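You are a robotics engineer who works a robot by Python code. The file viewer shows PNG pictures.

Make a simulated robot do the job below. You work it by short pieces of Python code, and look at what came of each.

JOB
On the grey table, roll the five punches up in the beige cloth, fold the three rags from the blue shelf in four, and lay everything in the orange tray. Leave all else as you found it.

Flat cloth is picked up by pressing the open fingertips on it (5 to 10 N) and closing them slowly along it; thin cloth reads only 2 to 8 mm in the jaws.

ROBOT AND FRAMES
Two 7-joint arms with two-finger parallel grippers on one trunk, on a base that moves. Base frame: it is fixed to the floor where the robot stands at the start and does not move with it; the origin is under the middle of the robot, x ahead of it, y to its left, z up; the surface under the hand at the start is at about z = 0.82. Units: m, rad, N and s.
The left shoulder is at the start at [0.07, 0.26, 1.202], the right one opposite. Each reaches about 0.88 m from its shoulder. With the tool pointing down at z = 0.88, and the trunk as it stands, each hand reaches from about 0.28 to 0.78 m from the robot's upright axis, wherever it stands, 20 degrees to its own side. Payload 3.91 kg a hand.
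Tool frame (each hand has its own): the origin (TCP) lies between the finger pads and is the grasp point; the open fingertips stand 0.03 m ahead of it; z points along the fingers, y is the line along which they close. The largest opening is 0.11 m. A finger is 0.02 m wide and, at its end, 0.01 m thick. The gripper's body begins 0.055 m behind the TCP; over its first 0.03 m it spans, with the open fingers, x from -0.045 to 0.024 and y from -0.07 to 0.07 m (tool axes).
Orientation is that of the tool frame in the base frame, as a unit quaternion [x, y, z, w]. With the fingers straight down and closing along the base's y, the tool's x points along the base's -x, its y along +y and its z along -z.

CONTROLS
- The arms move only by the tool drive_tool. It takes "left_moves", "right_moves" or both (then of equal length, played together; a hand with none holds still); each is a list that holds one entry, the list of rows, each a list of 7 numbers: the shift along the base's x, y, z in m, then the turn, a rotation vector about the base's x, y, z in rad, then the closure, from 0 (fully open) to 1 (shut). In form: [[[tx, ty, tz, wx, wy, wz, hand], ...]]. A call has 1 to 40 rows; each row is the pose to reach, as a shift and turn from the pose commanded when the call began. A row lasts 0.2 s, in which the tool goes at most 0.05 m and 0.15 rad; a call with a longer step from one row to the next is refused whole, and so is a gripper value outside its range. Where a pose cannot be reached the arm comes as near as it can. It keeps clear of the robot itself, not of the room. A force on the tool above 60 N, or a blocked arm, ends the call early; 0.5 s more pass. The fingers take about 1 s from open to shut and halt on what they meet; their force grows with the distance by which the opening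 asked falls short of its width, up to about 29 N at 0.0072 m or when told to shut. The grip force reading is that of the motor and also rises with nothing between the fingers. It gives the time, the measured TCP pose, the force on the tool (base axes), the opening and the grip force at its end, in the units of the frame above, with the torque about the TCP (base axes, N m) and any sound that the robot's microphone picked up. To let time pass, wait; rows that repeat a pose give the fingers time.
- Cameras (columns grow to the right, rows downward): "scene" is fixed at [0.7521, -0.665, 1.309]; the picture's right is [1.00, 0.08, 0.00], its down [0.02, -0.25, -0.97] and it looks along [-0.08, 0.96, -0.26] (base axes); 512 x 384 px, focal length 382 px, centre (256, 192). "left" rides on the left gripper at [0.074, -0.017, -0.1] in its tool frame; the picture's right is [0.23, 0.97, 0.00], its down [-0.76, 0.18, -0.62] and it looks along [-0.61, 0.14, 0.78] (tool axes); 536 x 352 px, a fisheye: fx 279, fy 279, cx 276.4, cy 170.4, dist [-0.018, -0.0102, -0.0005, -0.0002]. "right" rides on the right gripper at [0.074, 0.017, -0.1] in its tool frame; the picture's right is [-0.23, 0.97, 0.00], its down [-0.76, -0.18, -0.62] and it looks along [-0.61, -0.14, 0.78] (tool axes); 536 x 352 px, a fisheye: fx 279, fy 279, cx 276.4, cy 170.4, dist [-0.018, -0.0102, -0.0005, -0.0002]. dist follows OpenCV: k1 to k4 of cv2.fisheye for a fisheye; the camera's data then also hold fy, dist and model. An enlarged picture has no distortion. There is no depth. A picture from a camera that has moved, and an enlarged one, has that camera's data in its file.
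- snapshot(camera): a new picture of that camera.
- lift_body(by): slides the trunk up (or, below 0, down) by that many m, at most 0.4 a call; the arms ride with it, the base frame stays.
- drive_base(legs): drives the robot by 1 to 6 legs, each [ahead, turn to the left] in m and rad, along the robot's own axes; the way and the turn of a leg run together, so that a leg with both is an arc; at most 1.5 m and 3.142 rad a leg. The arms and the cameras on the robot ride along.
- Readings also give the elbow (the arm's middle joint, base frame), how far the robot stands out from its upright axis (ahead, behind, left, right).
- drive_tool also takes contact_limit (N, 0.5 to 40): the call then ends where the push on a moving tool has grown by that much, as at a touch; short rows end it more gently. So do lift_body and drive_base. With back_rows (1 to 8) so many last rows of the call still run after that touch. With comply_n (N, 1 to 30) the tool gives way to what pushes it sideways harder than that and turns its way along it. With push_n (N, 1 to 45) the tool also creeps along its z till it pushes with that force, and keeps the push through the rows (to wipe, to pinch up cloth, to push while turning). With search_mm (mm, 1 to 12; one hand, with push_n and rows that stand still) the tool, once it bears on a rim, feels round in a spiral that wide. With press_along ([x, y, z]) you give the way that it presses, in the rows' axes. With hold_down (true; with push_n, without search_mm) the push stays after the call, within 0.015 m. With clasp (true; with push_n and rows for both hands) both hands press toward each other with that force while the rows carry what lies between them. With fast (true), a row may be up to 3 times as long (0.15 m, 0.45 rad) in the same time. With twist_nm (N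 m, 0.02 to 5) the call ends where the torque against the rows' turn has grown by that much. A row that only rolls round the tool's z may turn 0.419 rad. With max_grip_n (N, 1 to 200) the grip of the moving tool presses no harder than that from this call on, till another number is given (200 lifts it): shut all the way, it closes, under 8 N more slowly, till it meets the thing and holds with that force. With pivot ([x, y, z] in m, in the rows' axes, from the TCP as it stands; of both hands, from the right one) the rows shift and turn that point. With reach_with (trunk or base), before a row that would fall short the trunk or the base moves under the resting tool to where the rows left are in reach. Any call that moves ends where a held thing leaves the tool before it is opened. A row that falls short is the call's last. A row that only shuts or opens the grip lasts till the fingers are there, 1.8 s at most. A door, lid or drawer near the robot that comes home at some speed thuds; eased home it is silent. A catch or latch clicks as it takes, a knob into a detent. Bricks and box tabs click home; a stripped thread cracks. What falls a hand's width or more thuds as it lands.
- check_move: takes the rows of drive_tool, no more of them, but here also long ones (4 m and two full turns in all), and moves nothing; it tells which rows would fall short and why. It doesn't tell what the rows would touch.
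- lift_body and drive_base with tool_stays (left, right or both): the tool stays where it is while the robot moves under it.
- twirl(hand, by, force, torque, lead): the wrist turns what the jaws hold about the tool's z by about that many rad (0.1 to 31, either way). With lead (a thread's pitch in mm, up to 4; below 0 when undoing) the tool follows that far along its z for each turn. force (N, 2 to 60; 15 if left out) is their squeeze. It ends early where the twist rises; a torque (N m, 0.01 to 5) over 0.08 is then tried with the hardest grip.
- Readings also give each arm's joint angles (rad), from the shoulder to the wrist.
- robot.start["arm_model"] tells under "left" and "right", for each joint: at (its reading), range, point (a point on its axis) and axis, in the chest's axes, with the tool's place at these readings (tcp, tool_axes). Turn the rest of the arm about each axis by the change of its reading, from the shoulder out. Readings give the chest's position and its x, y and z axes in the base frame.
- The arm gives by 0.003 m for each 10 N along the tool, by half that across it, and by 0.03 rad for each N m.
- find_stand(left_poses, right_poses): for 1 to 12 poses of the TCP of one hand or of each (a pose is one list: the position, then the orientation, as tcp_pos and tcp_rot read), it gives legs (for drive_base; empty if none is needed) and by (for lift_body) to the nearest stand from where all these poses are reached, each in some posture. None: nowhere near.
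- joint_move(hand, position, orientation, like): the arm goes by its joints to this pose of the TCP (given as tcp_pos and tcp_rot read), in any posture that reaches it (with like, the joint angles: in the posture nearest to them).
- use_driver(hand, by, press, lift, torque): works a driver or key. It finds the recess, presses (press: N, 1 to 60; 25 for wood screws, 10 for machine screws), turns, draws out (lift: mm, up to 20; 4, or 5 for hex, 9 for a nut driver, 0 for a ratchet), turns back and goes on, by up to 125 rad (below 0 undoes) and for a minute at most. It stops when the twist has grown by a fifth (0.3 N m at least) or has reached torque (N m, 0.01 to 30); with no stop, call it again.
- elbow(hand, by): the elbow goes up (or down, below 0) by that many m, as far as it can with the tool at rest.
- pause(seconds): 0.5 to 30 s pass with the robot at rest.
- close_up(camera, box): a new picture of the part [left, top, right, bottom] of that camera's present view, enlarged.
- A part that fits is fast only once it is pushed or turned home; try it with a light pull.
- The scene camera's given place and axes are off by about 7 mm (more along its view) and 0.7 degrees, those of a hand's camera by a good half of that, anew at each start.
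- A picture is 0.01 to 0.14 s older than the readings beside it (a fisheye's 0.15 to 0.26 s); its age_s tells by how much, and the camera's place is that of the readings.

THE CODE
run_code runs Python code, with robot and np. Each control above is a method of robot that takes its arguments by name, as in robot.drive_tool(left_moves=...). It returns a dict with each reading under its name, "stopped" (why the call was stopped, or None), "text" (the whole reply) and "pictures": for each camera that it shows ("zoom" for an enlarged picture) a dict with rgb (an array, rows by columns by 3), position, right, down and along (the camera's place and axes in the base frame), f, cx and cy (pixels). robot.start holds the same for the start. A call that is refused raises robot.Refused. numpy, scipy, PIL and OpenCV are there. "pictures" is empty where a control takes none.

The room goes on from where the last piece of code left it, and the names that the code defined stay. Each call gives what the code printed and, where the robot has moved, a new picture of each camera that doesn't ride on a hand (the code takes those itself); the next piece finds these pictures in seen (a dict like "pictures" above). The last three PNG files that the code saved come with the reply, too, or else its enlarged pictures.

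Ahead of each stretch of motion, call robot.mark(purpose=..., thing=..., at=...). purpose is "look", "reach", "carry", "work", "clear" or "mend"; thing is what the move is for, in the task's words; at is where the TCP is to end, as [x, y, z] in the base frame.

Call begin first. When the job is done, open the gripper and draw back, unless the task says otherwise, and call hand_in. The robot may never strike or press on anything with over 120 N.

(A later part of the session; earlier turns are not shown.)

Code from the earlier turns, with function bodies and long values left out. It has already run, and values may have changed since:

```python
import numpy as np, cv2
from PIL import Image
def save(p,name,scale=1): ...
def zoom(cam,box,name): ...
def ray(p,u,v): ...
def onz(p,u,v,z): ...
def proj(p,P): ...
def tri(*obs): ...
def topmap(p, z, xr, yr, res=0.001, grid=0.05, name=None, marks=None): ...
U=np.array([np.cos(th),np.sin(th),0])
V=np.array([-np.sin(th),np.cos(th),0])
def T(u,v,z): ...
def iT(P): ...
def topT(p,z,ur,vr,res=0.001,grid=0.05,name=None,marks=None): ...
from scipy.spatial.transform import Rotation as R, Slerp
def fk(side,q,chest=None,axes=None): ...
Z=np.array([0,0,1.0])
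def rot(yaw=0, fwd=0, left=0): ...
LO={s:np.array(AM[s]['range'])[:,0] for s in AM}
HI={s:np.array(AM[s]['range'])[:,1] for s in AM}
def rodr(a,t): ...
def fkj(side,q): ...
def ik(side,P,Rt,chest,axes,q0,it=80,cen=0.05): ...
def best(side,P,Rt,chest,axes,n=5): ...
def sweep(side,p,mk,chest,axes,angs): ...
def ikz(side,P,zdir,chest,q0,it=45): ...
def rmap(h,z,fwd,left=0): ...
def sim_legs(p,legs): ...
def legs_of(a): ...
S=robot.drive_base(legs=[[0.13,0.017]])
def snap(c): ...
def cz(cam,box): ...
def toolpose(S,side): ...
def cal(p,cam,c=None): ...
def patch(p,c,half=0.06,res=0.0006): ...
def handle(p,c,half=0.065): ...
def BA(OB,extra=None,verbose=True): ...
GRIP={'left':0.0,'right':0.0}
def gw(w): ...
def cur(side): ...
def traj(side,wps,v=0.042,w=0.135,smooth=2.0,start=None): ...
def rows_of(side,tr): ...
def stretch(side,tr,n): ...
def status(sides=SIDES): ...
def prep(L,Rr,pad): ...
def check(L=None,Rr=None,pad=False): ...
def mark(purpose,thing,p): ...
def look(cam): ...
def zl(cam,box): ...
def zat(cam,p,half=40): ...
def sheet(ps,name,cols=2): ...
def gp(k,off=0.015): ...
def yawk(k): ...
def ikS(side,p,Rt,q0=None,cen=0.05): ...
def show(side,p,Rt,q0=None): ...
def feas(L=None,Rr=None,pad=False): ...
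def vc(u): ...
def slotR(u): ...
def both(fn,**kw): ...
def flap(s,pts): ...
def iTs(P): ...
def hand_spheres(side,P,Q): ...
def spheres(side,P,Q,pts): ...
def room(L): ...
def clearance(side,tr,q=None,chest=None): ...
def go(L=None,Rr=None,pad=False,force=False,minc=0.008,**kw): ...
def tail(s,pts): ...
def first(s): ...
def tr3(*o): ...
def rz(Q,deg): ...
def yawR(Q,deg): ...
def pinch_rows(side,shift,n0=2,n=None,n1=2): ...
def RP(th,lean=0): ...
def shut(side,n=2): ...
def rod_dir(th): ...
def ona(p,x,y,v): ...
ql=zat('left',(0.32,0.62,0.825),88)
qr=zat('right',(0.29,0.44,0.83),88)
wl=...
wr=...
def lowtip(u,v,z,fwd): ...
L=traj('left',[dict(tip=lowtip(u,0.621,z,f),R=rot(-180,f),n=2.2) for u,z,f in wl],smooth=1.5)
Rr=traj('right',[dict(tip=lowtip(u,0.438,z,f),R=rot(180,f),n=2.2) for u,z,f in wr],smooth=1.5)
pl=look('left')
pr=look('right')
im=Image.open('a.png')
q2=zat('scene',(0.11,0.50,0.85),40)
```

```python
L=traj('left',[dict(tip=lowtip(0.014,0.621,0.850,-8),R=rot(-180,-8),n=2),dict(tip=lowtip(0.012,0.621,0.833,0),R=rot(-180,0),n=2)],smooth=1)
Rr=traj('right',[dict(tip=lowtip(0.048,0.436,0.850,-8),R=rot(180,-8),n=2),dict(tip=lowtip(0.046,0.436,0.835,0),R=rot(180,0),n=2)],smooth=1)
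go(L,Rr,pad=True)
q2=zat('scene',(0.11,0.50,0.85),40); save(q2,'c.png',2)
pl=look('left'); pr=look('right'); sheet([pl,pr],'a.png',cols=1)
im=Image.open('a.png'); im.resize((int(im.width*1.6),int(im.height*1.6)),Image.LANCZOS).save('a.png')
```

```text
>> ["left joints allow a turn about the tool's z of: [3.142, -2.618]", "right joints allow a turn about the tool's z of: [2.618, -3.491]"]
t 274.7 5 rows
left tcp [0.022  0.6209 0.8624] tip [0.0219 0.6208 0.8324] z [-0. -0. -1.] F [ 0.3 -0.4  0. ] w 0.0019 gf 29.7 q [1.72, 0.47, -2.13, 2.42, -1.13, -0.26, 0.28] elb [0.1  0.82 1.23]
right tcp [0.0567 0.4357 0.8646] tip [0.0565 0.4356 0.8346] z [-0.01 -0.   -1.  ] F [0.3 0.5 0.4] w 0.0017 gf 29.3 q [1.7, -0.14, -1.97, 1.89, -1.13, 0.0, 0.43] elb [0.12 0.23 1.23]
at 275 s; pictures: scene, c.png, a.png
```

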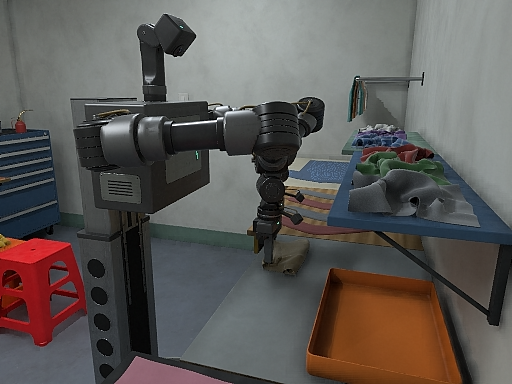

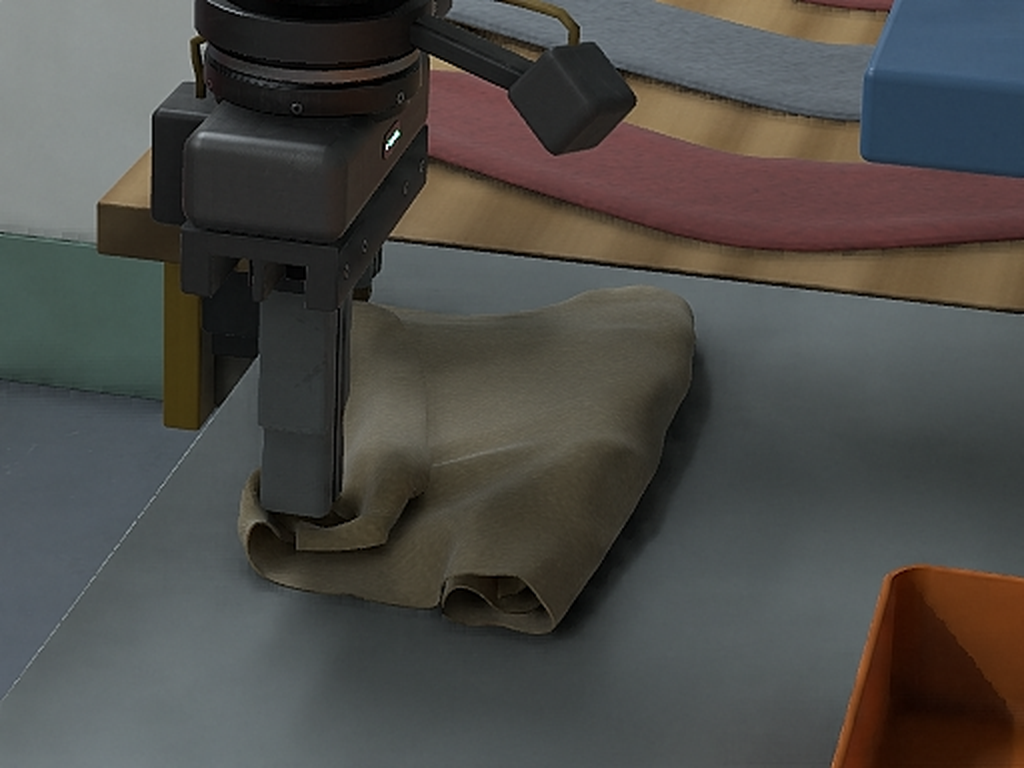

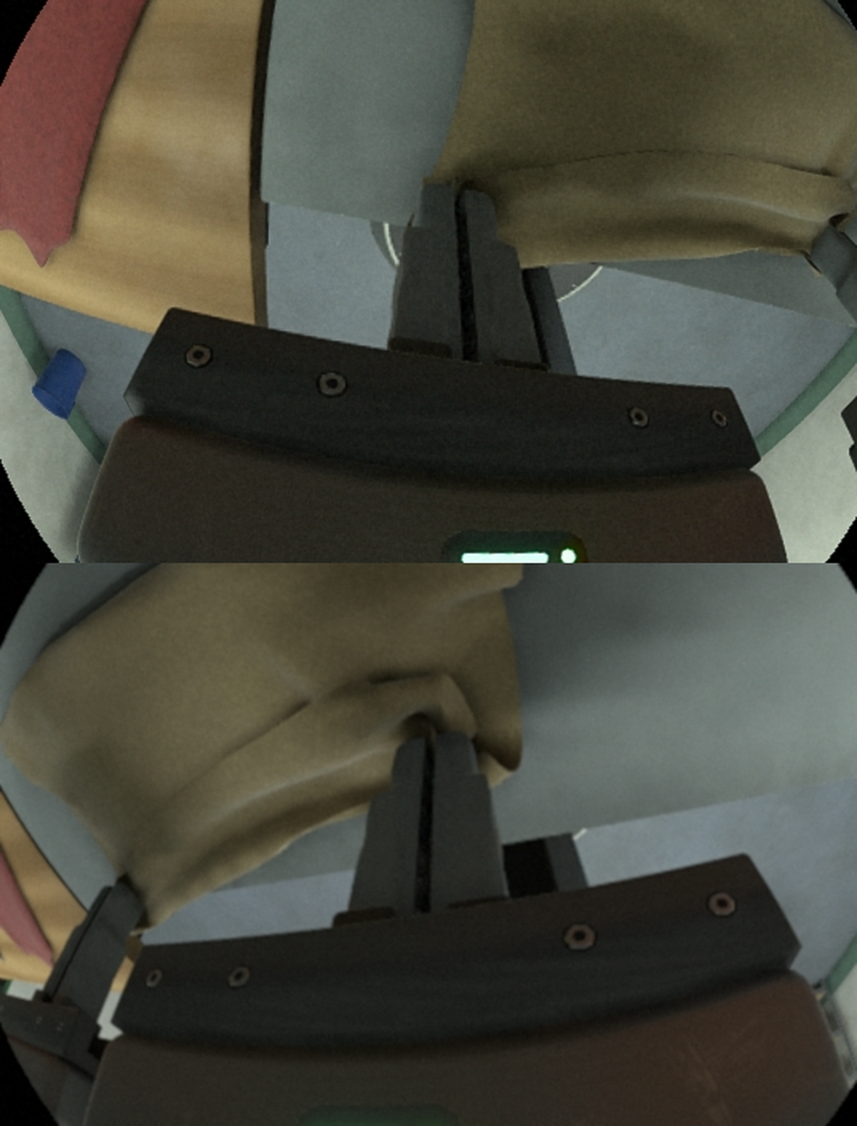

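```python
for f in (50,60,70,80):
    L=traj('left',[dict(tip=lowtip(0.014,0.619,0.85,f),R=rot(-180,f))],smooth=1)
    Rr=traj('right',[dict(tip=lowtip(0.046,0.436,0.85,f),R=rot(180,f))],smooth=1)
    print(f,feas(L,None)[1][:200],'|',feas(None,Rr)[1][:200])
    for s,t in (('left',L),('right',Rr)):
        c=clearance(s,t); print('  ',s,min(c,key=lambda x:x[0]))
```

```text
50 left hand would fall short: row 3, 4, 5, 6, 7, 8 (row 3: joint 3, 4 at its end (1 is at the shoulder); short by 0.006 m and 0.157 rad; the last pose is in reach with the trunk moved by 0.1 m; with rea | right hand would fall short: row 5, 6, 7, 8 (row 5: joint 2, 5 at its end (1 is at the shoulder); short by 0.004 m and 0.07 rad; the last pose is in reach with the trunk moved by 0.1 m; with reach_wit
   left (0.07532530887758959, 'body', 'left table')
   right (0.07551039289948822, 'body', 'table')
60 left hand would fall short: row 3, 4, 5, 6, 7, 8, 9 (row 3: joint 3, 4 at its end (1 is at the shoulder); short by 0.006 m and 0.175 rad; the last pose is in reach with the trunk moved by 0.05 m; with | right hand would fall short: row 5, 6, 7, 8, 9 (row 5: joint 2, 5 at its end (1 is at the shoulder); short by 0.004 m and 0.105 rad; the last pose is in reach with the trunk moved by 0.15 m; with reac
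   left (0.061861138934870226, 'body', 'left table')
   right (0.06596498090271181, 'body', 'table')
70 left hand would fall short: row 3, 4, 5, 6, 7, 8, 9, 10, 11 (row 3: joint 3, 4 at its end (1 is at the shoulder); short by 0.005 m and 0.14 rad; the last pose is in reach with the trunk moved by 0.05  | right hand would fall short: row 5, 6, 7, 8, 9, 10, 11 (row 5: joint 2, 5 at its end (1 is at the shoulder); short by 0.003 m and 0.052 rad; the last pose is in reach with the trunk moved by 0.2 m; wi
   left (0.047405211482573935, 'body', 'left table')
   right (0.056739269034190104, 'body', 'table')
80 left hand would fall short: row 3, 4, 5, 6, 7, 8, 9, 10, 11, 12 (row 3: joint 3, 4 at its end (1 is at the shoulder); short by 0.005 m and 0.14 rad; another posture of the arm reaches the last pose; w | right hand would fall short: row 5, 6, 7, 8, 9, 10, 11, 12 (row 5: joint 2, 5 at its end (1 is at the shoulder); short by 0.003 m and 0.087 rad; the last pose is in reach with the trunk moved by 0.05 
   left (0.005627856331733447, 'elbow', 'left table')
   right (0.04830386327038243, 'body', 'table')
at 275 s; pictures: scene
```

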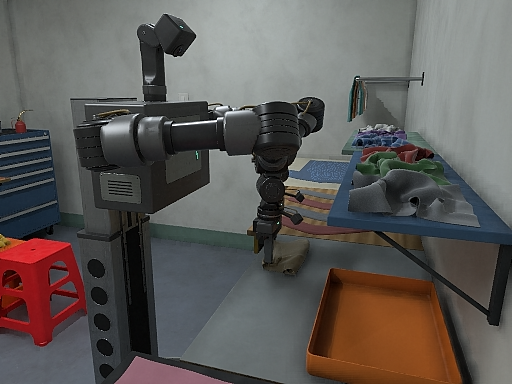

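```python
def simpath(side,poses,dchest=(0,0,0),q=None,steps=6,axes=None,start=None,verbose=True,cen=0.02):
    q=np.array(S[side+'_joint angles']) if q is None else np.array(q)
    ch0=np.array(S['chest position']); ch=ch0+dchest[0]*U+dchest[1]*V+dchest[2]*Z; ax=S['chest axes'] if axes is None else axes
    P0,Q0=cur(side) if start is None else start
    for k in range(1,7):
        q,ep,er,pts=ik(side,P0,Q0,ch0+(ch-ch0)*k/6,ax,q,it=25,cen=cen)
    out=[]
    for tip,Q in poses:
        P=T(*tip)-0.03*Q[:,2]; sl=Slerp([0,1],R.from_matrix([Q0,Q])); me=0; mr=0; mc=(9,)
        for k in range(1,steps+1):
            Pk=P0+(P-P0)*k/steps; Qk=sl(k/steps).as_matrix()
            q,ep,er,pts=ik(side,Pk,Qk,ch,ax,q,it=25,cen=cen); me=max(me,ep); mr=max(mr,er); c=room(spheres(side,Pk,Qk,pts)); mc=min(mc,c,key=lambda x:x[0])
        out.append((round(me,4),round(mr,3),round(float(np.minimum(q-LO[side],HI[side]-q).min()),2),round(mc[0],3),mc[1],mc[2]))
        if verbose: print('  ',side,np.round(tip,3),np.round(q,2),out[-1])
        P0,Q0=P,Q
    return out,q
for d in (0.10,0.15,0.20):
    print('d',d)
    simpath('left',[((0.02,0.62,0.86),rot(-180,75)),((0.135,0.625,0.825),rot(-90)),((0.16,0.625,0.95),rot(-90)),((0.08,0.625,0.825),rot(-90))],(-d,0,0))
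    simpath('right',[((0.05,0.436,0.86),rot(180,75)),((0.135,0.41,0.825),rot(90)),((0.16,0.41,0.95),rot(90)),((0.08,0.41,0.825),rot(90))],(-d,0,0))
```

```text
d 0.1
   left [0.02 0.62 0.86] [ 0.61  0.65 -1.26  2.43 -1.47 -2.01 -0.4 ] (np.float64(0.0293), np.float64(0.111), 0.0, 0.04, 'body', 'left table')
   left [0.135 0.625 0.825] [ 0.42 -0.11  0.04  1.68 -0.25 -2.01 -1.35] (np.float64(0.0511), np.float64(0.105), 0.0, 0.019, 'elbow', 'left table')
   left [0.16  0.625 0.95 ] [ 0.47 -0.13  0.05  1.75 -0.25 -2.01 -1.37] (np.float64(0.1285), np.float64(0.228), 0.0, 0.006, 'elbow', 'left table')
   left [0.08  0.625 0.825] [ 0.2  -0.12  0.04  1.91 -0.25 -2.01 -1.37] (np.float64(0.1222), np.float64(0.21), 0.0, 0.011, 'elbow', 'left table')
   right [0.05  0.436 0.86 ] [ 1.57 -0.4  -2.41  1.76 -1.47 -1.09  0.91] (np.float64(0.0807), np.float64(0.276), 0.0, 0.051, 'body', 'table')
   right [0.135 0.41  0.825] [ 1.61 -0.09 -1.96  1.2  -1.21  0.17  1.31] (np.float64(0.0555), np.float64(0.22), 0.25, 0.044, 'body', 'table')
   right [0.16 0.41 0.95] [ 1.88 -0.12 -2.03  1.17 -1.23  0.47  1.3 ] (np.float64(0.0), np.float64(0.0), 0.24, 0.039, 'body', 'blue shelf')
   right [0.08  0.41  0.825] [ 1.65 -0.05 -1.99  1.49 -1.16  0.11  1.54] (np.float64(0.0), np.float64(0.0), 0.31, 0.06, 'j6', 'blue shelf')
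d 0.15
   left [0.02 0.62 0.86] [ 1.12  0.58 -1.95  2.27 -1.09 -2.01 -0.19] (np.float64(0.0078), np.float64(0.03), 0.0, 0.04, 'body', 'left table')
   left [0.135 0.625 0.825] [ 0.62 -0.09  0.03  1.44 -0.21 -2.01 -1.36] (np.float64(0.0217), np.float64(0.061), 0.0, 0.03, 'elbow', 'left table')
   left [0.16  0.625 0.95 ] [ 0.75 -0.1   0.04  1.45 -0.21 -2.01 -1.37] (np.float64(0.0725), np.float64(0.201), 0.0, 0.033, 'elbow', 'left table')
   left [0.08  0.625 0.825] [ 0.39 -0.1   0.02  1.71 -0.21 -2.01 -1.37] (np.float64(0.0718), np.float64(0.192), 0.0, 0.032, 'elbow', 'left table')
   right [0.05  0.436 0.86 ] [ 1.54 -0.4  -2.42  1.64 -1.47 -1.12  0.85] (np.float64(0.0587), np.float64(0.185), 0.0, 0.051, 'body', 'table')
   right [0.135 0.41  0.825] [ 1.56 -0.19 -1.97  0.8  -1.27  0.26  1.04] (np.float64(0.0362), np.float64(0.138), 0.19, 0.044, 'body', 'table')
   right [0.16 0.41 0.95] [ 1.83 -0.26 -2.19  0.77 -1.25  0.67  1.06] (np.float64(0.0), np.float64(0.0), 0.14, 0.039, 'body', 'blue shelf')
   right [0.08  0.41  0.825] [ 1.63 -0.09 -1.99  1.24 -1.18  0.19  1.35] (np.float64(0.0), np.float64(0.0), 0.29, 0.06, 'j6', 'blue shelf')
d 0.2
   left [0.02 0.62 0.86] [ 1.26  0.51 -2.04  2.14 -1.16 -1.87 -0.01] (np.float64(0.0), np.float64(0.0), 0.14, 0.04, 'body', 'left table')
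   left [0.135 0.625 0.825] [ 0.79 -0.05 -0.09  1.18  0.06 -1.98 -1.53] (np.float64(0.0), np.float64(0.0), 0.03, 0.047, 'body', 'left table')
   left [0.16  0.625 0.95 ] [ 1.04 -0.08  0.03  1.03 -0.16 -2.01 -1.38] (np.float64(0.033), np.float64(0.067), 0.0, 0.039, 'body', 'blue shelf')
   left [0.08  0.625 0.825] [ 0.6  -0.08  0.    1.47 -0.16 -2.01 -1.39] (np.float64(0.0344), np.float64(0.1), 0.0, 0.054, 'j6', 'green shelf')
   right [0.05  0.436 0.86 ] [ 1.51 -0.4  -2.42  1.52 -1.47 -1.14  0.8 ] (np.float64(0.0341), np.float64(0.097), 0.0, 0.051, 'body', 'table')
   right [0.135 0.41  0.825] [ 1.55 -0.39 -2.57  0.44 -0.97  0.84  1.12] (np.float64(0.0158), np.float64(0.056), 0.0, 0.044, 'body', 'table')
   right [0.16 0.41 0.95] [ 1.76 -0.4  -2.57  0.44 -1.1   1.01  1.03] (np.float64(0.0104), np.float64(0.031), 0.0, 0.039, 'body', 'blue shelf')
   right [0.08  0.41  0.825] [ 1.6  -0.18 -2.06  0.9  -1.19  0.33  1.14] (np.float64(0.003), np.float64(0.009), 0.22, 0.06, 'j6', 'blue shelf')
at 275 s; pictures: none, as the robot has not moved
```

```python
mark('clear','beige cloth',(0.05,0.53,0.91))
tl=lowtip(0.012,0.621,0.833,0); tr_=lowtip(0.046,0.436,0.835,0)
L=traj('left',[dict(g=gw(0.018),n=2),dict(tip=(tl[0]-0.004,0.621,0.875),n=2.5)],smooth=1)
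Rr=traj('right',[dict(g=gw(0.018),n=2),dict(tip=(tr_[0]-0.012,0.436,0.878),n=2.5)],smooth=1)
go(L,Rr,pad=True)
q2=zat('scene',(0.10,0.50,0.84),36); save(q2,'c.png',2)
pl=look('left'); pr=look('right'); sheet([pl,pr],'a.png',cols=1)
im=Image.open('a.png'); im.resize((int(im.width*1.6),int(im.height*1.6)),Image.LANCZOS).save('a.png')
```

```text
>> ["left joints allow a turn about the tool's z of: [3.316, -2.618]", "right joints allow a turn about the tool's z of: [2.443, -3.665]"]
t 276.6 6 rows
left tcp [0.0182 0.6216 0.9054] tip [0.0181 0.6215 0.8754] z [-0. -0. -1.] F [0.  0.  0.3] w 0.0178 gf 0.2 q [1.85, 0.47, -2.1, 2.5, -1.12, -0.15, 0.35] elb [0.09 0.82 1.27]
right tcp [0.0442 0.4368 0.9078] tip [0.0442 0.4369 0.8778] z [ 0.  0. -1.] F [0.1 0.  0.4] w 0.0185 gf 0.1 q [1.79, -0.13, -1.89, 1.98, -1.17, 0.06, 0.52] elb [0.11 0.23 1.26]
at 277 s; pictures: scene, c.png, a.png
```

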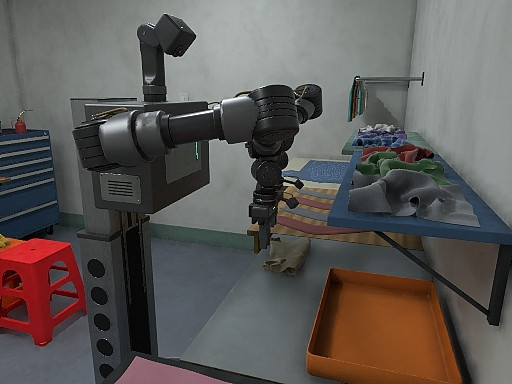

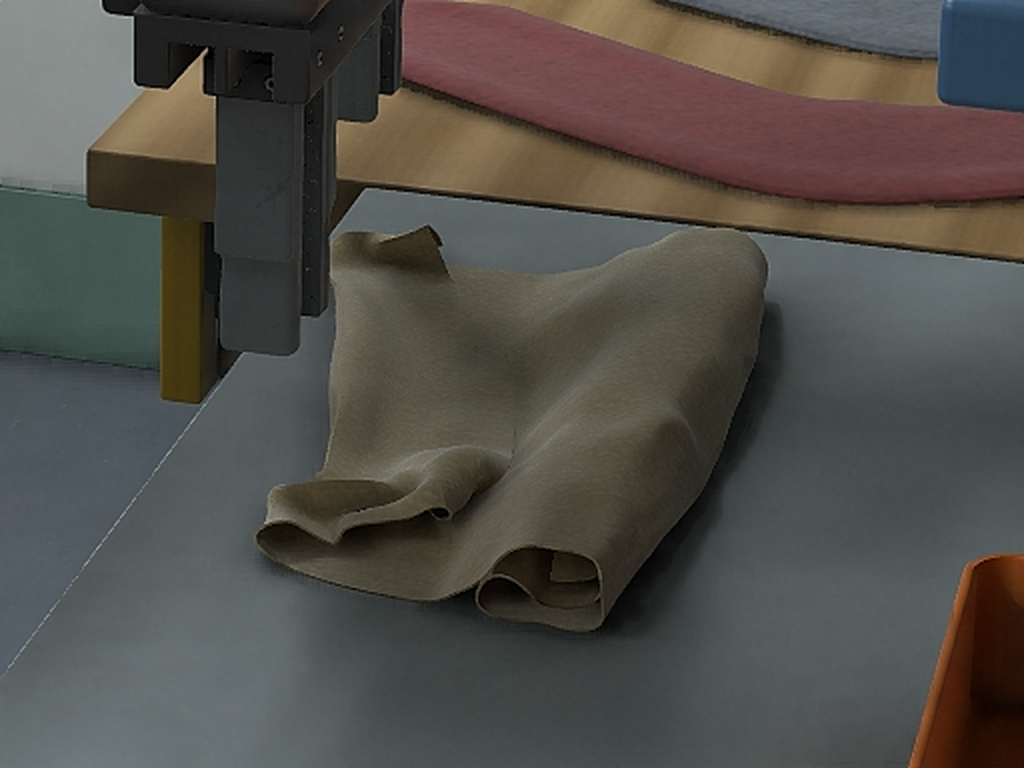

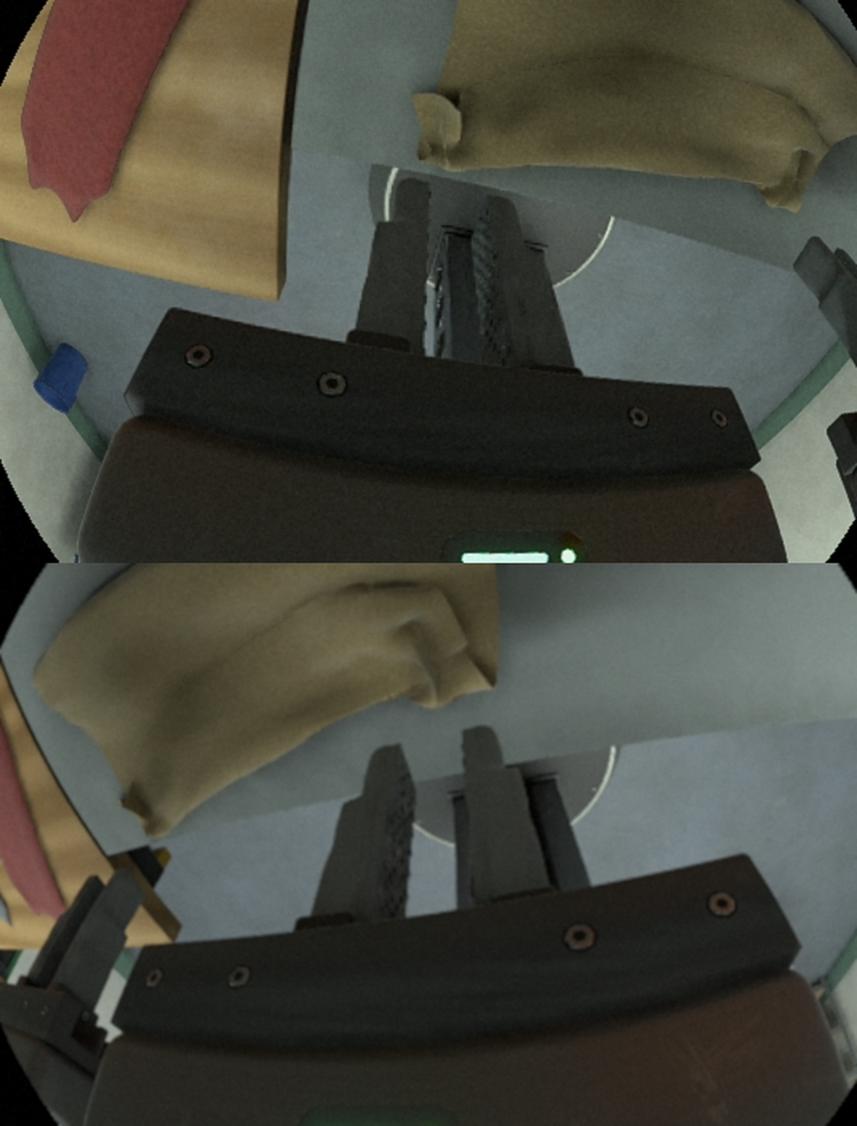

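```python
mark('reach','roll',(0.135,0.515,0.905))
L=traj('left',[dict(tip=(0.14,0.617,0.882),R=rot(-90),g=gw(0.075))],smooth=2)
Rr=traj('right',[dict(tip=(0.133,0.415,0.878),R=rot(90),g=gw(0.06))],smooth=2)
go(L,Rr,pad=True)
pl=look('left'); pr=look('right')
ql=zat('left',(0.14,0.615,0.835),88); qr=zat('right',(0.135,0.42,0.83),88); sheet([ql,qr],'a.png')
a=topT(pl,0.83,(0.0,0.22),(0.50,0.68),res=0.0004,grid=0.02); b=topT(pr,0.83,(0.0,0.22),(0.36,0.54),res=0.0004,grid=0.02); sheet([a,b],'b.png')
q2=zat('scene',(0.12,0.50,0.84),36); save(q2,'c.png',2)
```

```text
>> ["left joints allow a turn about the tool's z of: [4.538, -1.396]", "right joints allow a turn about the tool's z of: [1.222, -5.061]"]
t 279.9 14 rows
left tcp [0.14   0.6162 0.9117] tip [0.1398 0.6162 0.8817] z [-0.01 -0.   -1.  ] F [-0.1  0.2  0. ] w 0.075 gf 0.0 q [1.86, 0.48, -2.09, 2.04, -1.12, 0.07, 1.51] elb [0.09 0.82 1.28]
right tcp [0.1332 0.4149 0.9083] tip [0.1331 0.415  0.8783] z [-0.  0. -1.] F [-0.1 -0.   0.6] w 0.0594 gf 0.0 q [1.77, -0.03, -1.93, 1.73, -1.18, 0.14, 1.75] elb [0.12 0.19 1.26]
at 280 s; pictures: scene, a.png, b.png, c.png
```

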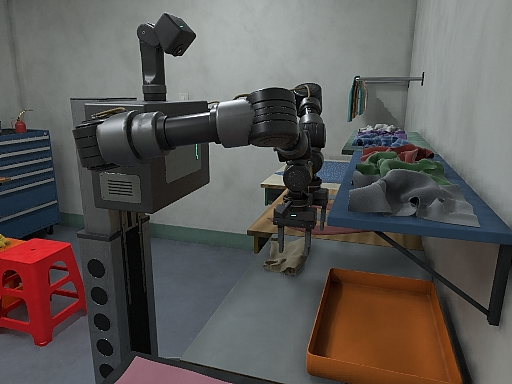

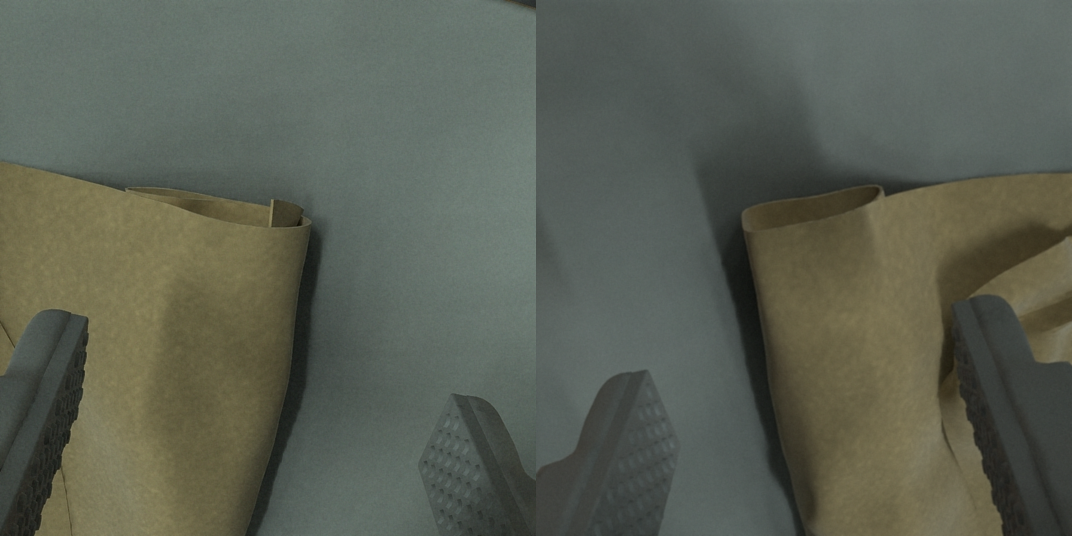

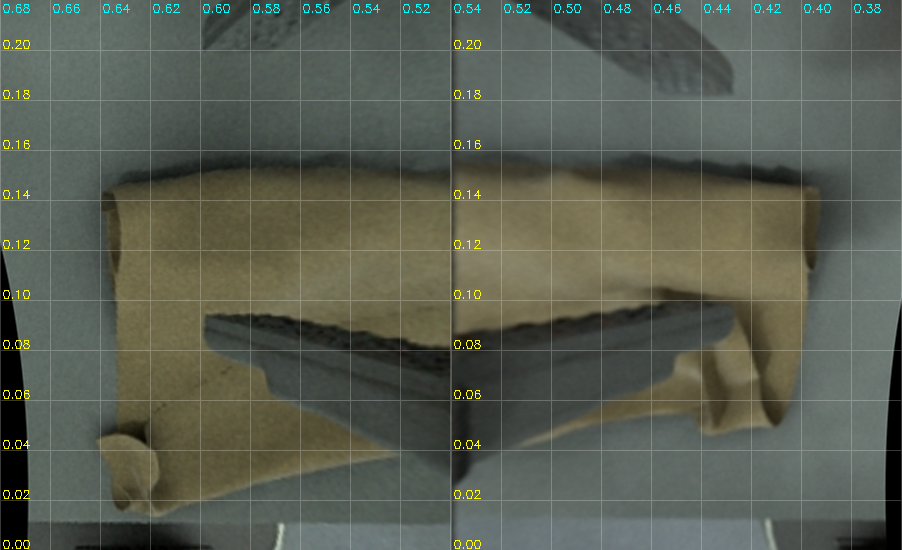

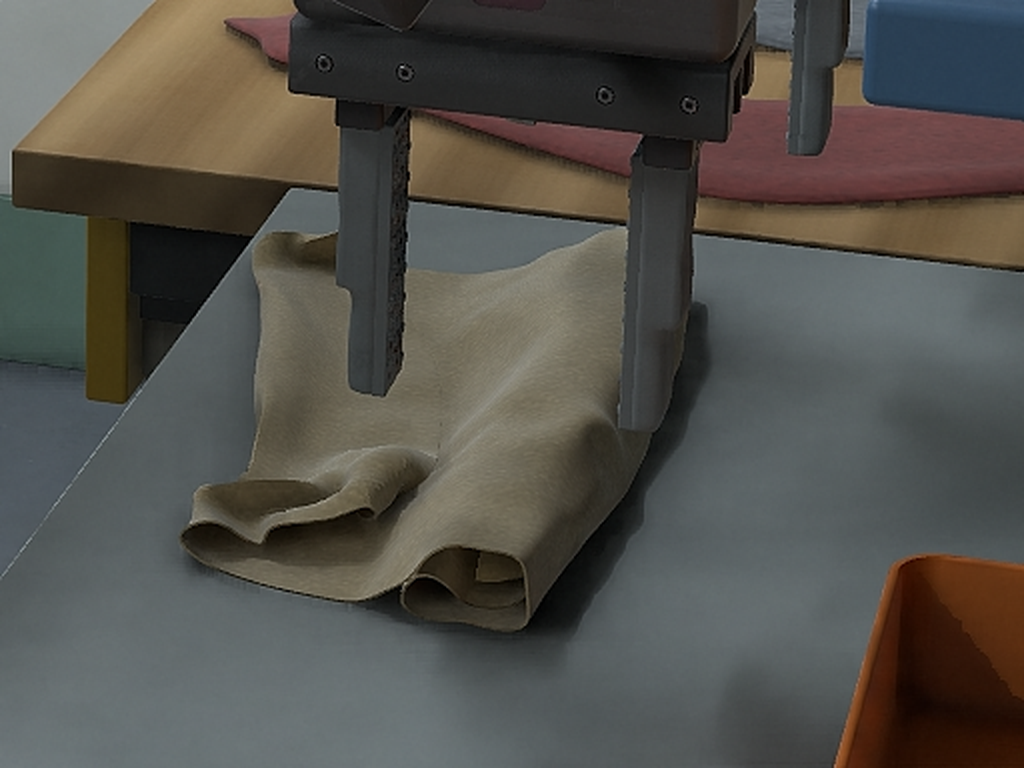

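```python
mark('reach','roll',(0.13,0.515,0.8545))
L=traj('left',[dict(tip=(0.129,0.621,0.855),g=gw(0.05)),dict(tip=(0.129,0.621,0.8245),v=0.015)],smooth=1)
Rr=traj('right',[dict(tip=(0.129,0.410,0.855),g=gw(0.049)),dict(tip=(0.129,0.410,0.8245),v=0.015)],smooth=1)
go(L,Rr,pad=True)
def closing(side,du=0.0,dv=0.0,n=4,dz=0.0):
    P,Q=cur(side); g0=GRIP[side]; d=du*U+dv*V+dz*Z
    return [(P+d*k/n,Q,g0+(1-g0)*k/n if k<n else 1.0) for k in range(1,n+1)]+[(P+d,Q,1.0)]
go(closing('left',0.003),closing('right',0.003))
ql=zat('left',(0.13,0.615,0.835),88); qr=zat('right',(0.13,0.42,0.83),88); sheet([ql,qr],'a.png')
q2=zat('scene',(0.12,0.50,0.84),36); save(q2,'c.png',2)
```

```text
>> ["left joints allow a turn about the tool's z of: [4.538, -1.571]", "right joints allow a turn about the tool's z of: [1.222, -4.887]"]
t 281.3 5 rows
left tcp [0.1296 0.6219 0.8546] tip [0.1295 0.6219 0.8246] z [-0. -0. -1.] F [-0.2  0.5  0.2] w 0.05 gf 0.0 q [1.73, 0.48, -2.13, 2.02, -1.08, -0.07, 1.48] elb [0.09 0.82 1.23]
right tcp [0.1285 0.4101 0.8539] tip [0.1283 0.4102 0.8239] z [-0.01  0.   -1.  ] F [-0.2  0.1  0.6] w 0.0485 gf 0.0 q [1.66, -0.04, -1.99, 1.7, -1.14, 0.04, 1.72] elb [0.13 0.2  1.22]
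  >> ["left joints allow a turn about the tool's z of: [4.538, -1.571]", "right joints allow a turn about the tool's z of: [1.396, -4.887]"]
t 292.9 5 rows
left tcp [0.1323 0.6215 0.8555] tip [0.1322 0.6215 0.8255] z [-0. -0. -1.] F [-0.6 -0.4  2.7] w 0.004 gf 7.0 q [1.73, 0.48, -2.12, 2.01, -1.08, -0.06, 1.48] elb [0.09 0.82 1.23]
right tcp [0.1314 0.4096 0.8547] tip [0.1311 0.4097 0.8247] z [-0.01  0.   -1.  ] F [-0.2  1.1  0.8] w 0.0042 gf 8.9 q [1.66, -0.04, -1.99, 1.69, -1.14, 0.05, 1.71] elb [0.12 0.19 1.22]
at 293 s; pictures: scene, a.png, c.png
```

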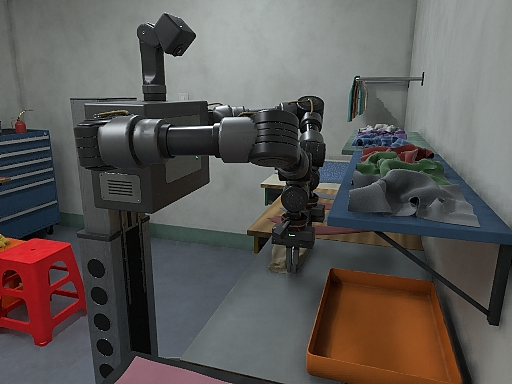

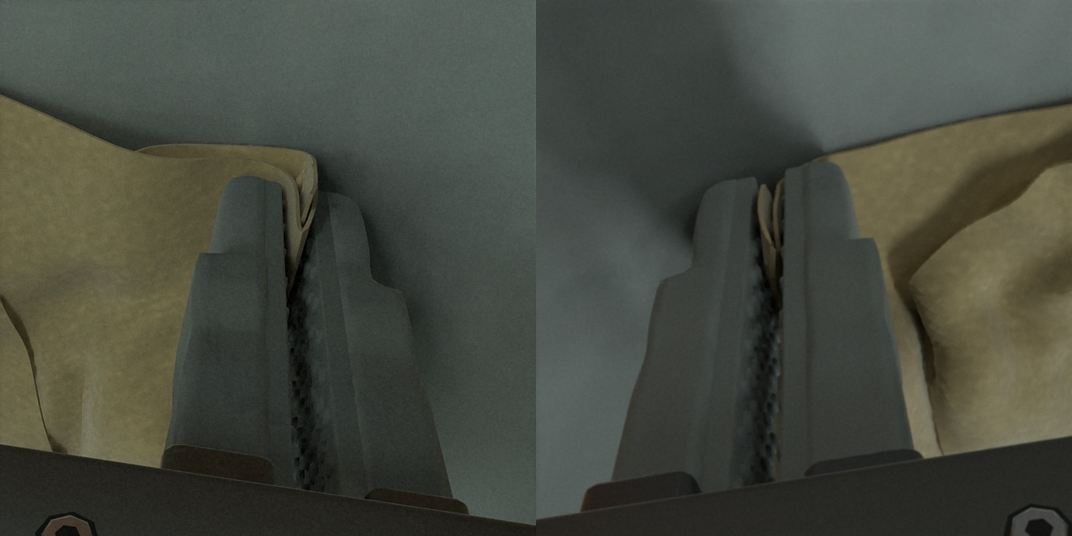

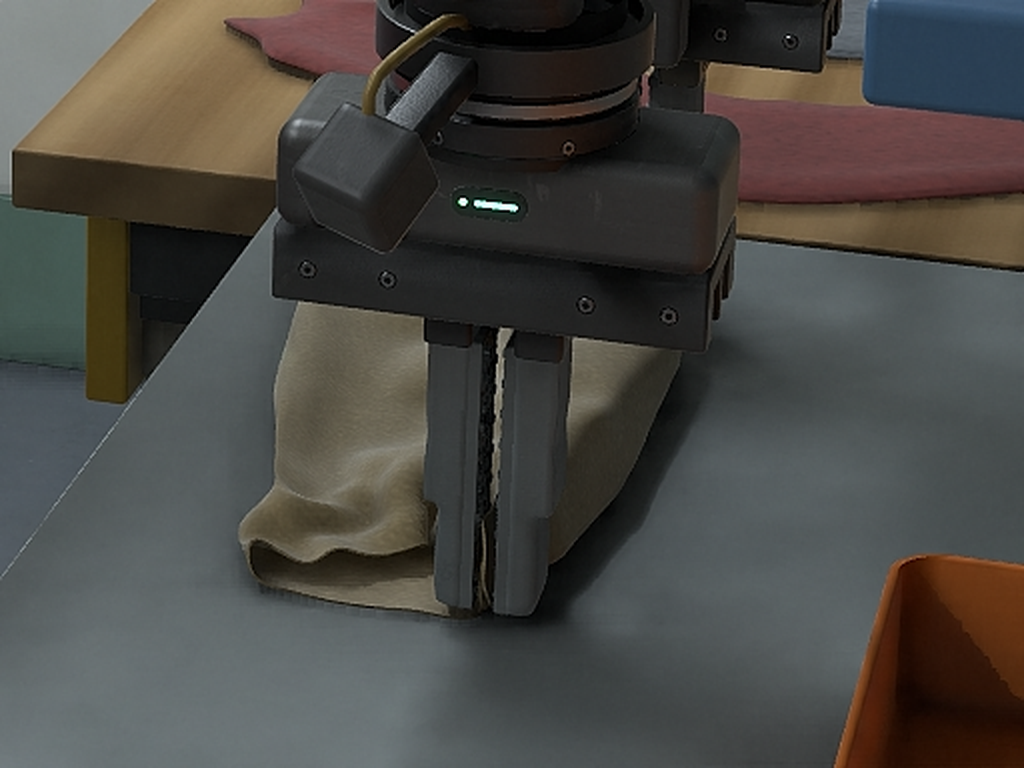

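```python
mark('work','roll',(0.132,0.515,0.87))
L=traj('left',[dict(tip=(0.132,0.621,0.842),v=0.005,g=1.0)],smooth=1)
Rr=traj('right',[dict(tip=(0.132,0.410,0.842),v=0.005,g=1.0)],smooth=1)
go(L,Rr,pad=True)
ql=zat('left',(0.13,0.615,0.845),88); qr=zat('right',(0.13,0.42,0.845),88); sheet([ql,qr],'a.png')
q2=zat('scene',(0.12,0.50,0.84),36); save(q2,'c.png',2)
```

```text
>> ["left joints allow a turn about the tool's z of: [4.538, -1.571]", "right joints allow a turn about the tool's z of: [1.222, -4.887]"]
t 294.3 5 rows
left tcp [0.1321 0.6208 0.8716] tip [0.1321 0.6207 0.8416] z [-0. -0. -1.] F [-0.  -0.9 -0.6] w 0.0034 gf 6.0 q [1.76, 0.48, -2.1, 2.03, -1.1, -0.04, 1.49] elb [0.09 0.82 1.25]
right tcp [0.1326 0.4102 0.8716] tip [0.1323 0.4104 0.8416] z [-0.01  0.   -1.  ] F [-0.   1.  -0.8] w 0.0042 gf 8.2 q [1.69, -0.03, -1.96, 1.7, -1.16, 0.08, 1.72] elb [0.12 0.19 1.23]
at 294 s; pictures: scene, a.png, c.png
```

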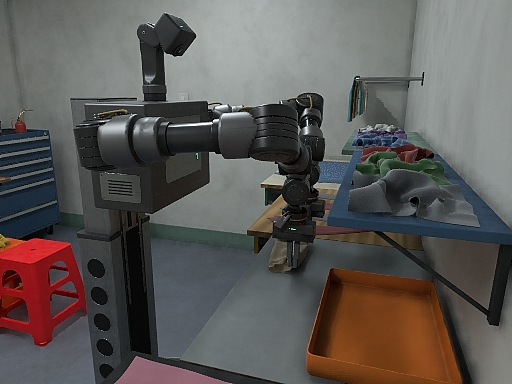

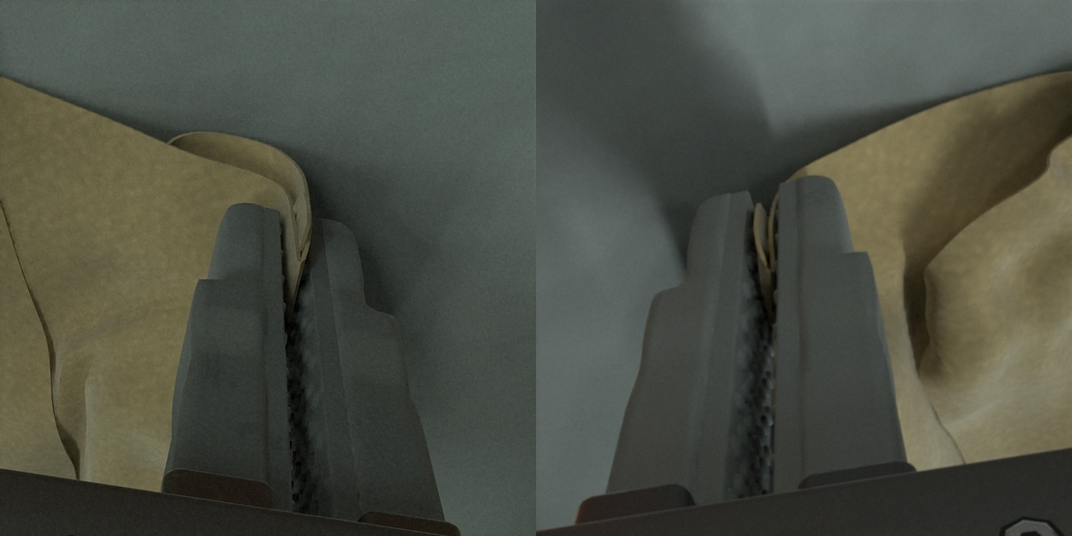

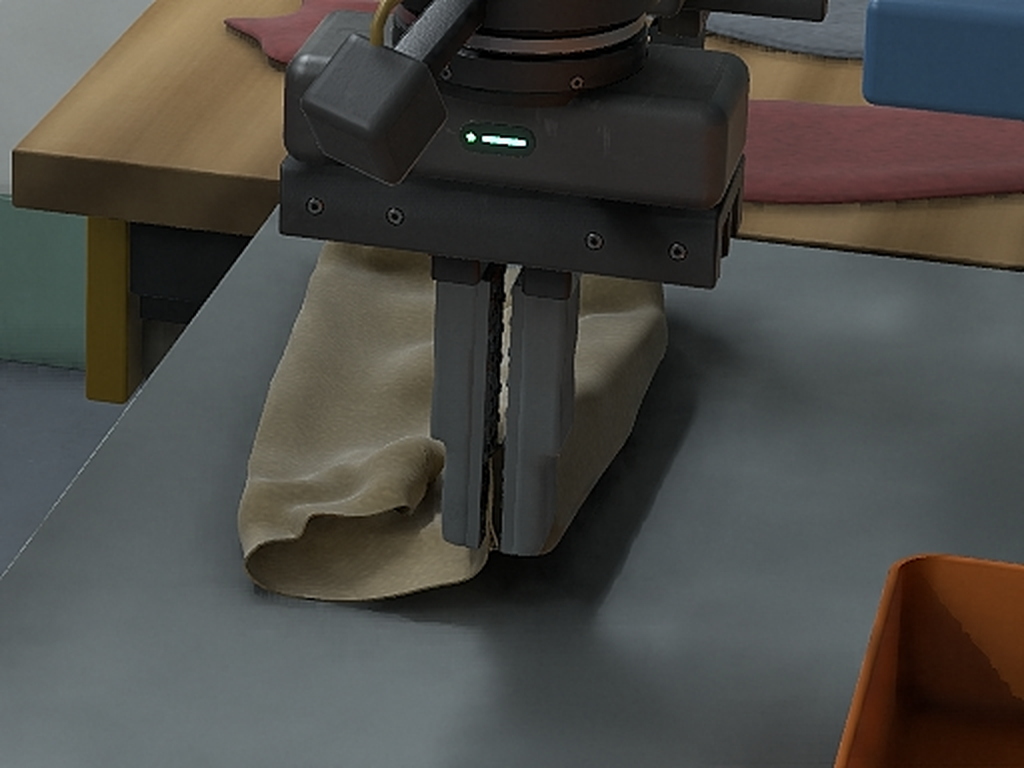

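```python
L=traj('left',[dict(tip=(0.132,0.620,0.862),v=0.005,g=1.0)],smooth=1)
Rr=traj('right',[dict(tip=(0.132,0.411,0.862),v=0.005,g=1.0)],smooth=1)
go(L,Rr,pad=True,max_grip_n=25)
ql=zat('left',(0.13,0.615,0.865),88); qr=zat('right',(0.13,0.42,0.865),88); sheet([ql,qr],'a.png')
q2=zat('scene',(0.12,0.50,0.85),36); save(q2,'c.png',2)
```

```text
>> ["left joints allow a turn about the tool's z of: [4.538, -1.396]", "right joints allow a turn about the tool's z of: [1.222, -4.887]"]
t 295.7 6 rows
left tcp [0.1323 0.6195 0.892 ] tip [0.1322 0.6194 0.862 ] z [-0. -0. -1.] F [-0.3 -1.8 -2. ] w 0.0029 gf 29.0 q [1.82, 0.48, -2.1, 2.06, -1.1, 0.01, 1.52] elb [0.09 0.83 1.26]
right tcp [0.1323 0.4111 0.8909] tip [0.132  0.4113 0.8609] z [-0.01  0.   -1.  ] F [-0.3  1.6 -1.8] w 0.0036 gf 29.0 q [1.74, -0.03, -1.95, 1.73, -1.16, 0.12, 1.75] elb [0.12 0.19 1.25]
at 296 s; pictures: scene, a.png, c.png
```

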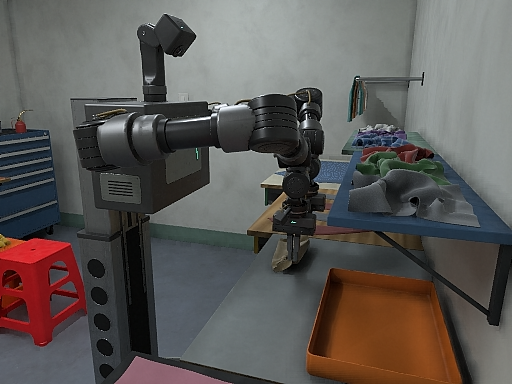

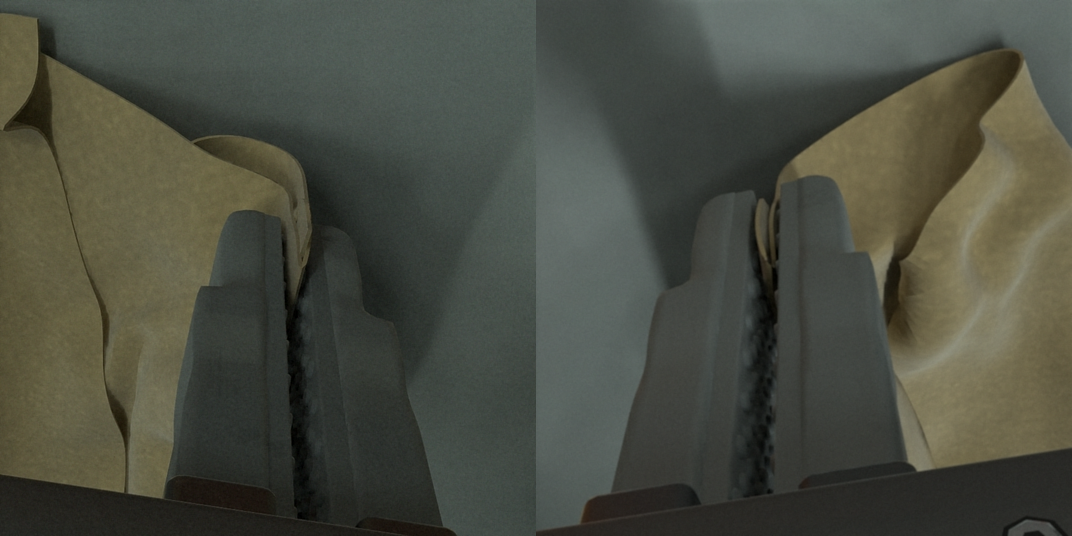

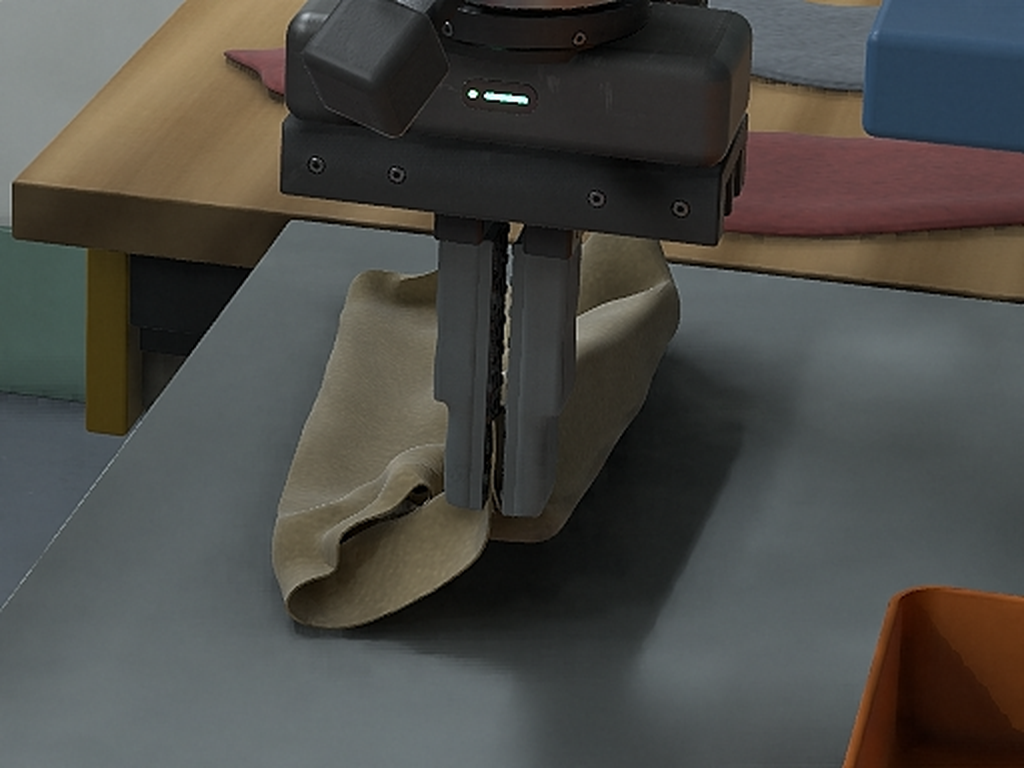

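```python
L=traj('left',[dict(tip=(0.15,0.621,0.975),v=0.025)],smooth=2)
Rr=traj('right',[dict(tip=(0.15,0.410,0.975),v=0.025)],smooth=2)
go(L,Rr,pad=True)
ql=zat('left',(0.14,0.60,0.95),88); qr=zat('right',(0.14,0.43,0.95),88); sheet([ql,qr],'a.png')
q2=zat('scene',(0.14,0.50,0.91),45); save(q2,'c.png',2)
```

```text
>> ["left joints allow a turn about the tool's z of: [4.538, -1.396]", "right joints allow a turn about the tool's z of: [1.222, -5.061]"]
t 297.7 7 rows
left tcp [0.1503 0.6204 1.005 ] tip [0.1502 0.6203 0.975 ] z [-0. -0. -1.] F [-0.2 -2.2 -1.6] w 0.0029 gf 28.5 q [2.05, 0.51, -2.02, 2.05, -1.2, 0.28, 1.5] elb [0.06 0.83 1.34]
right tcp [0.1507 0.4095 1.0053] tip [0.1504 0.4096 0.9753] z [-0.01  0.   -1.  ] F [-0.2  1.9 -1.9] w 0.0036 gf 29.3 q [1.98, -0.0, -1.89, 1.72, -1.18, 0.37, 1.73] elb [0.1  0.18 1.34]
at 299 s; pictures: scene, a.png, c.png
```

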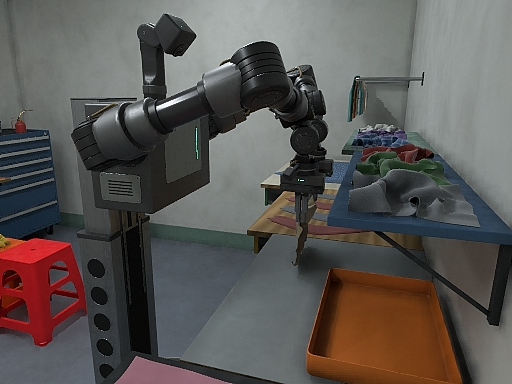

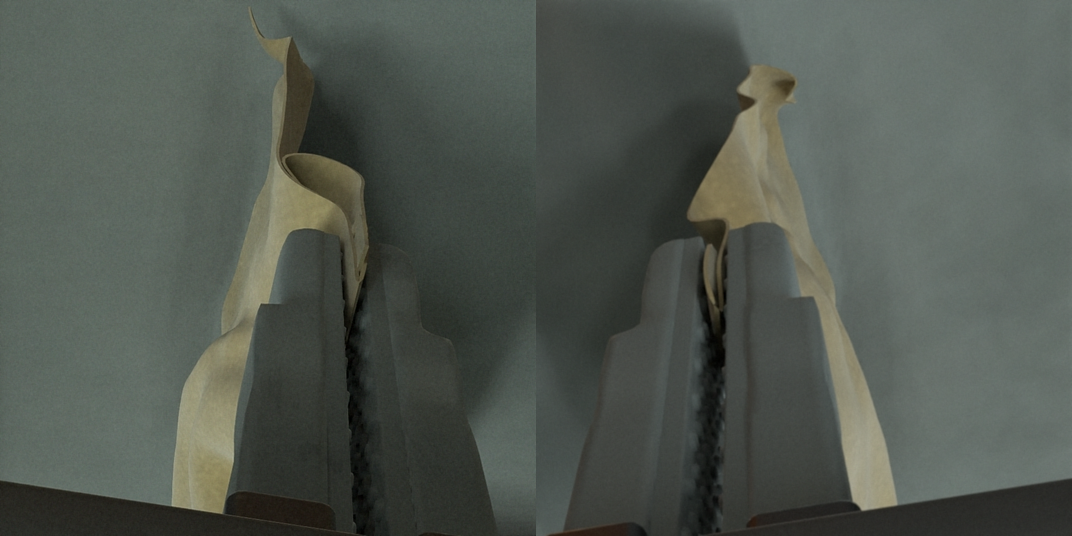

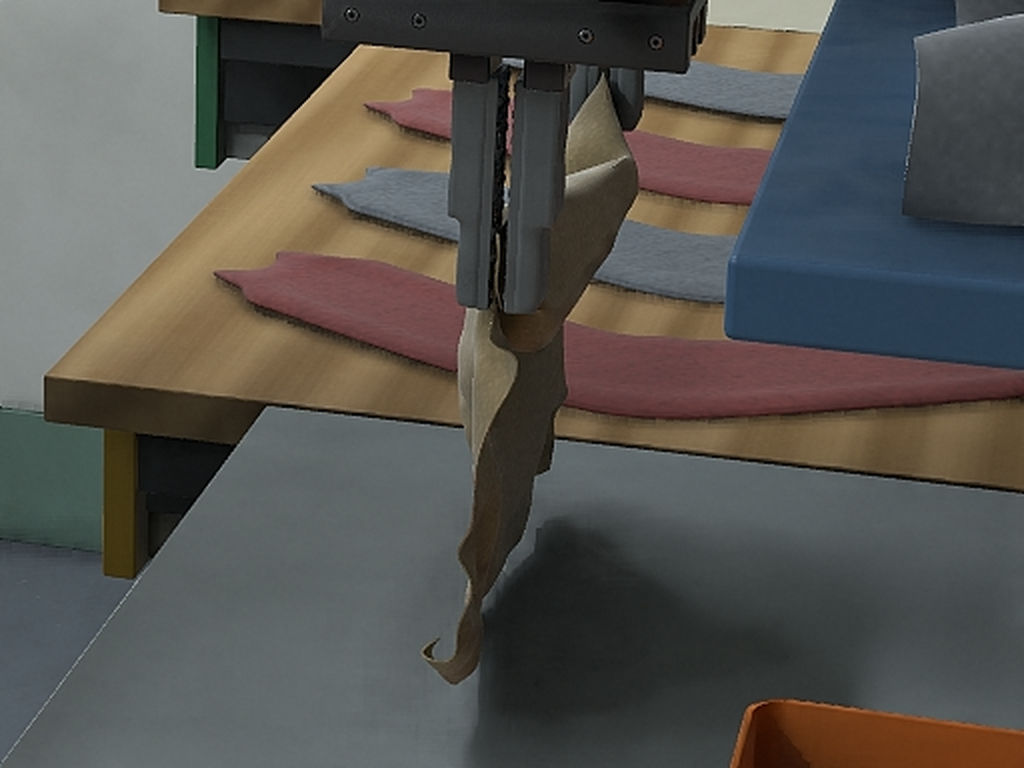

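```python
path=[(0.19,0.972,15),(0.222,0.960,26),(0.205,0.940,22),(0.125,0.865,4),(0.098,0.846,0),(0.088,0.833,0)]
L=traj('left',[dict(tip=(u,0.621,z),R=rot(-90,f),v=0.025) for u,z,f in path],smooth=2)
Rr=traj('right',[dict(tip=(u,0.410,z),R=rot(90,f),v=0.025) for u,z,f in path],smooth=2)
print(len(L),len(Rr),feas(L,Rr,True))
for s,t in (('left',L),('right',Rr)):
    c=clearance(s,t); print(s,min(c,key=lambda x:x[0]))
```

```text
13 13 (True, 'every row is in reach')
left (0.027928697554065587, 'body', 'blue shelf')
right (0.027943028904498846, 'body', 'blue shelf')
at 299 s; pictures: scene
```

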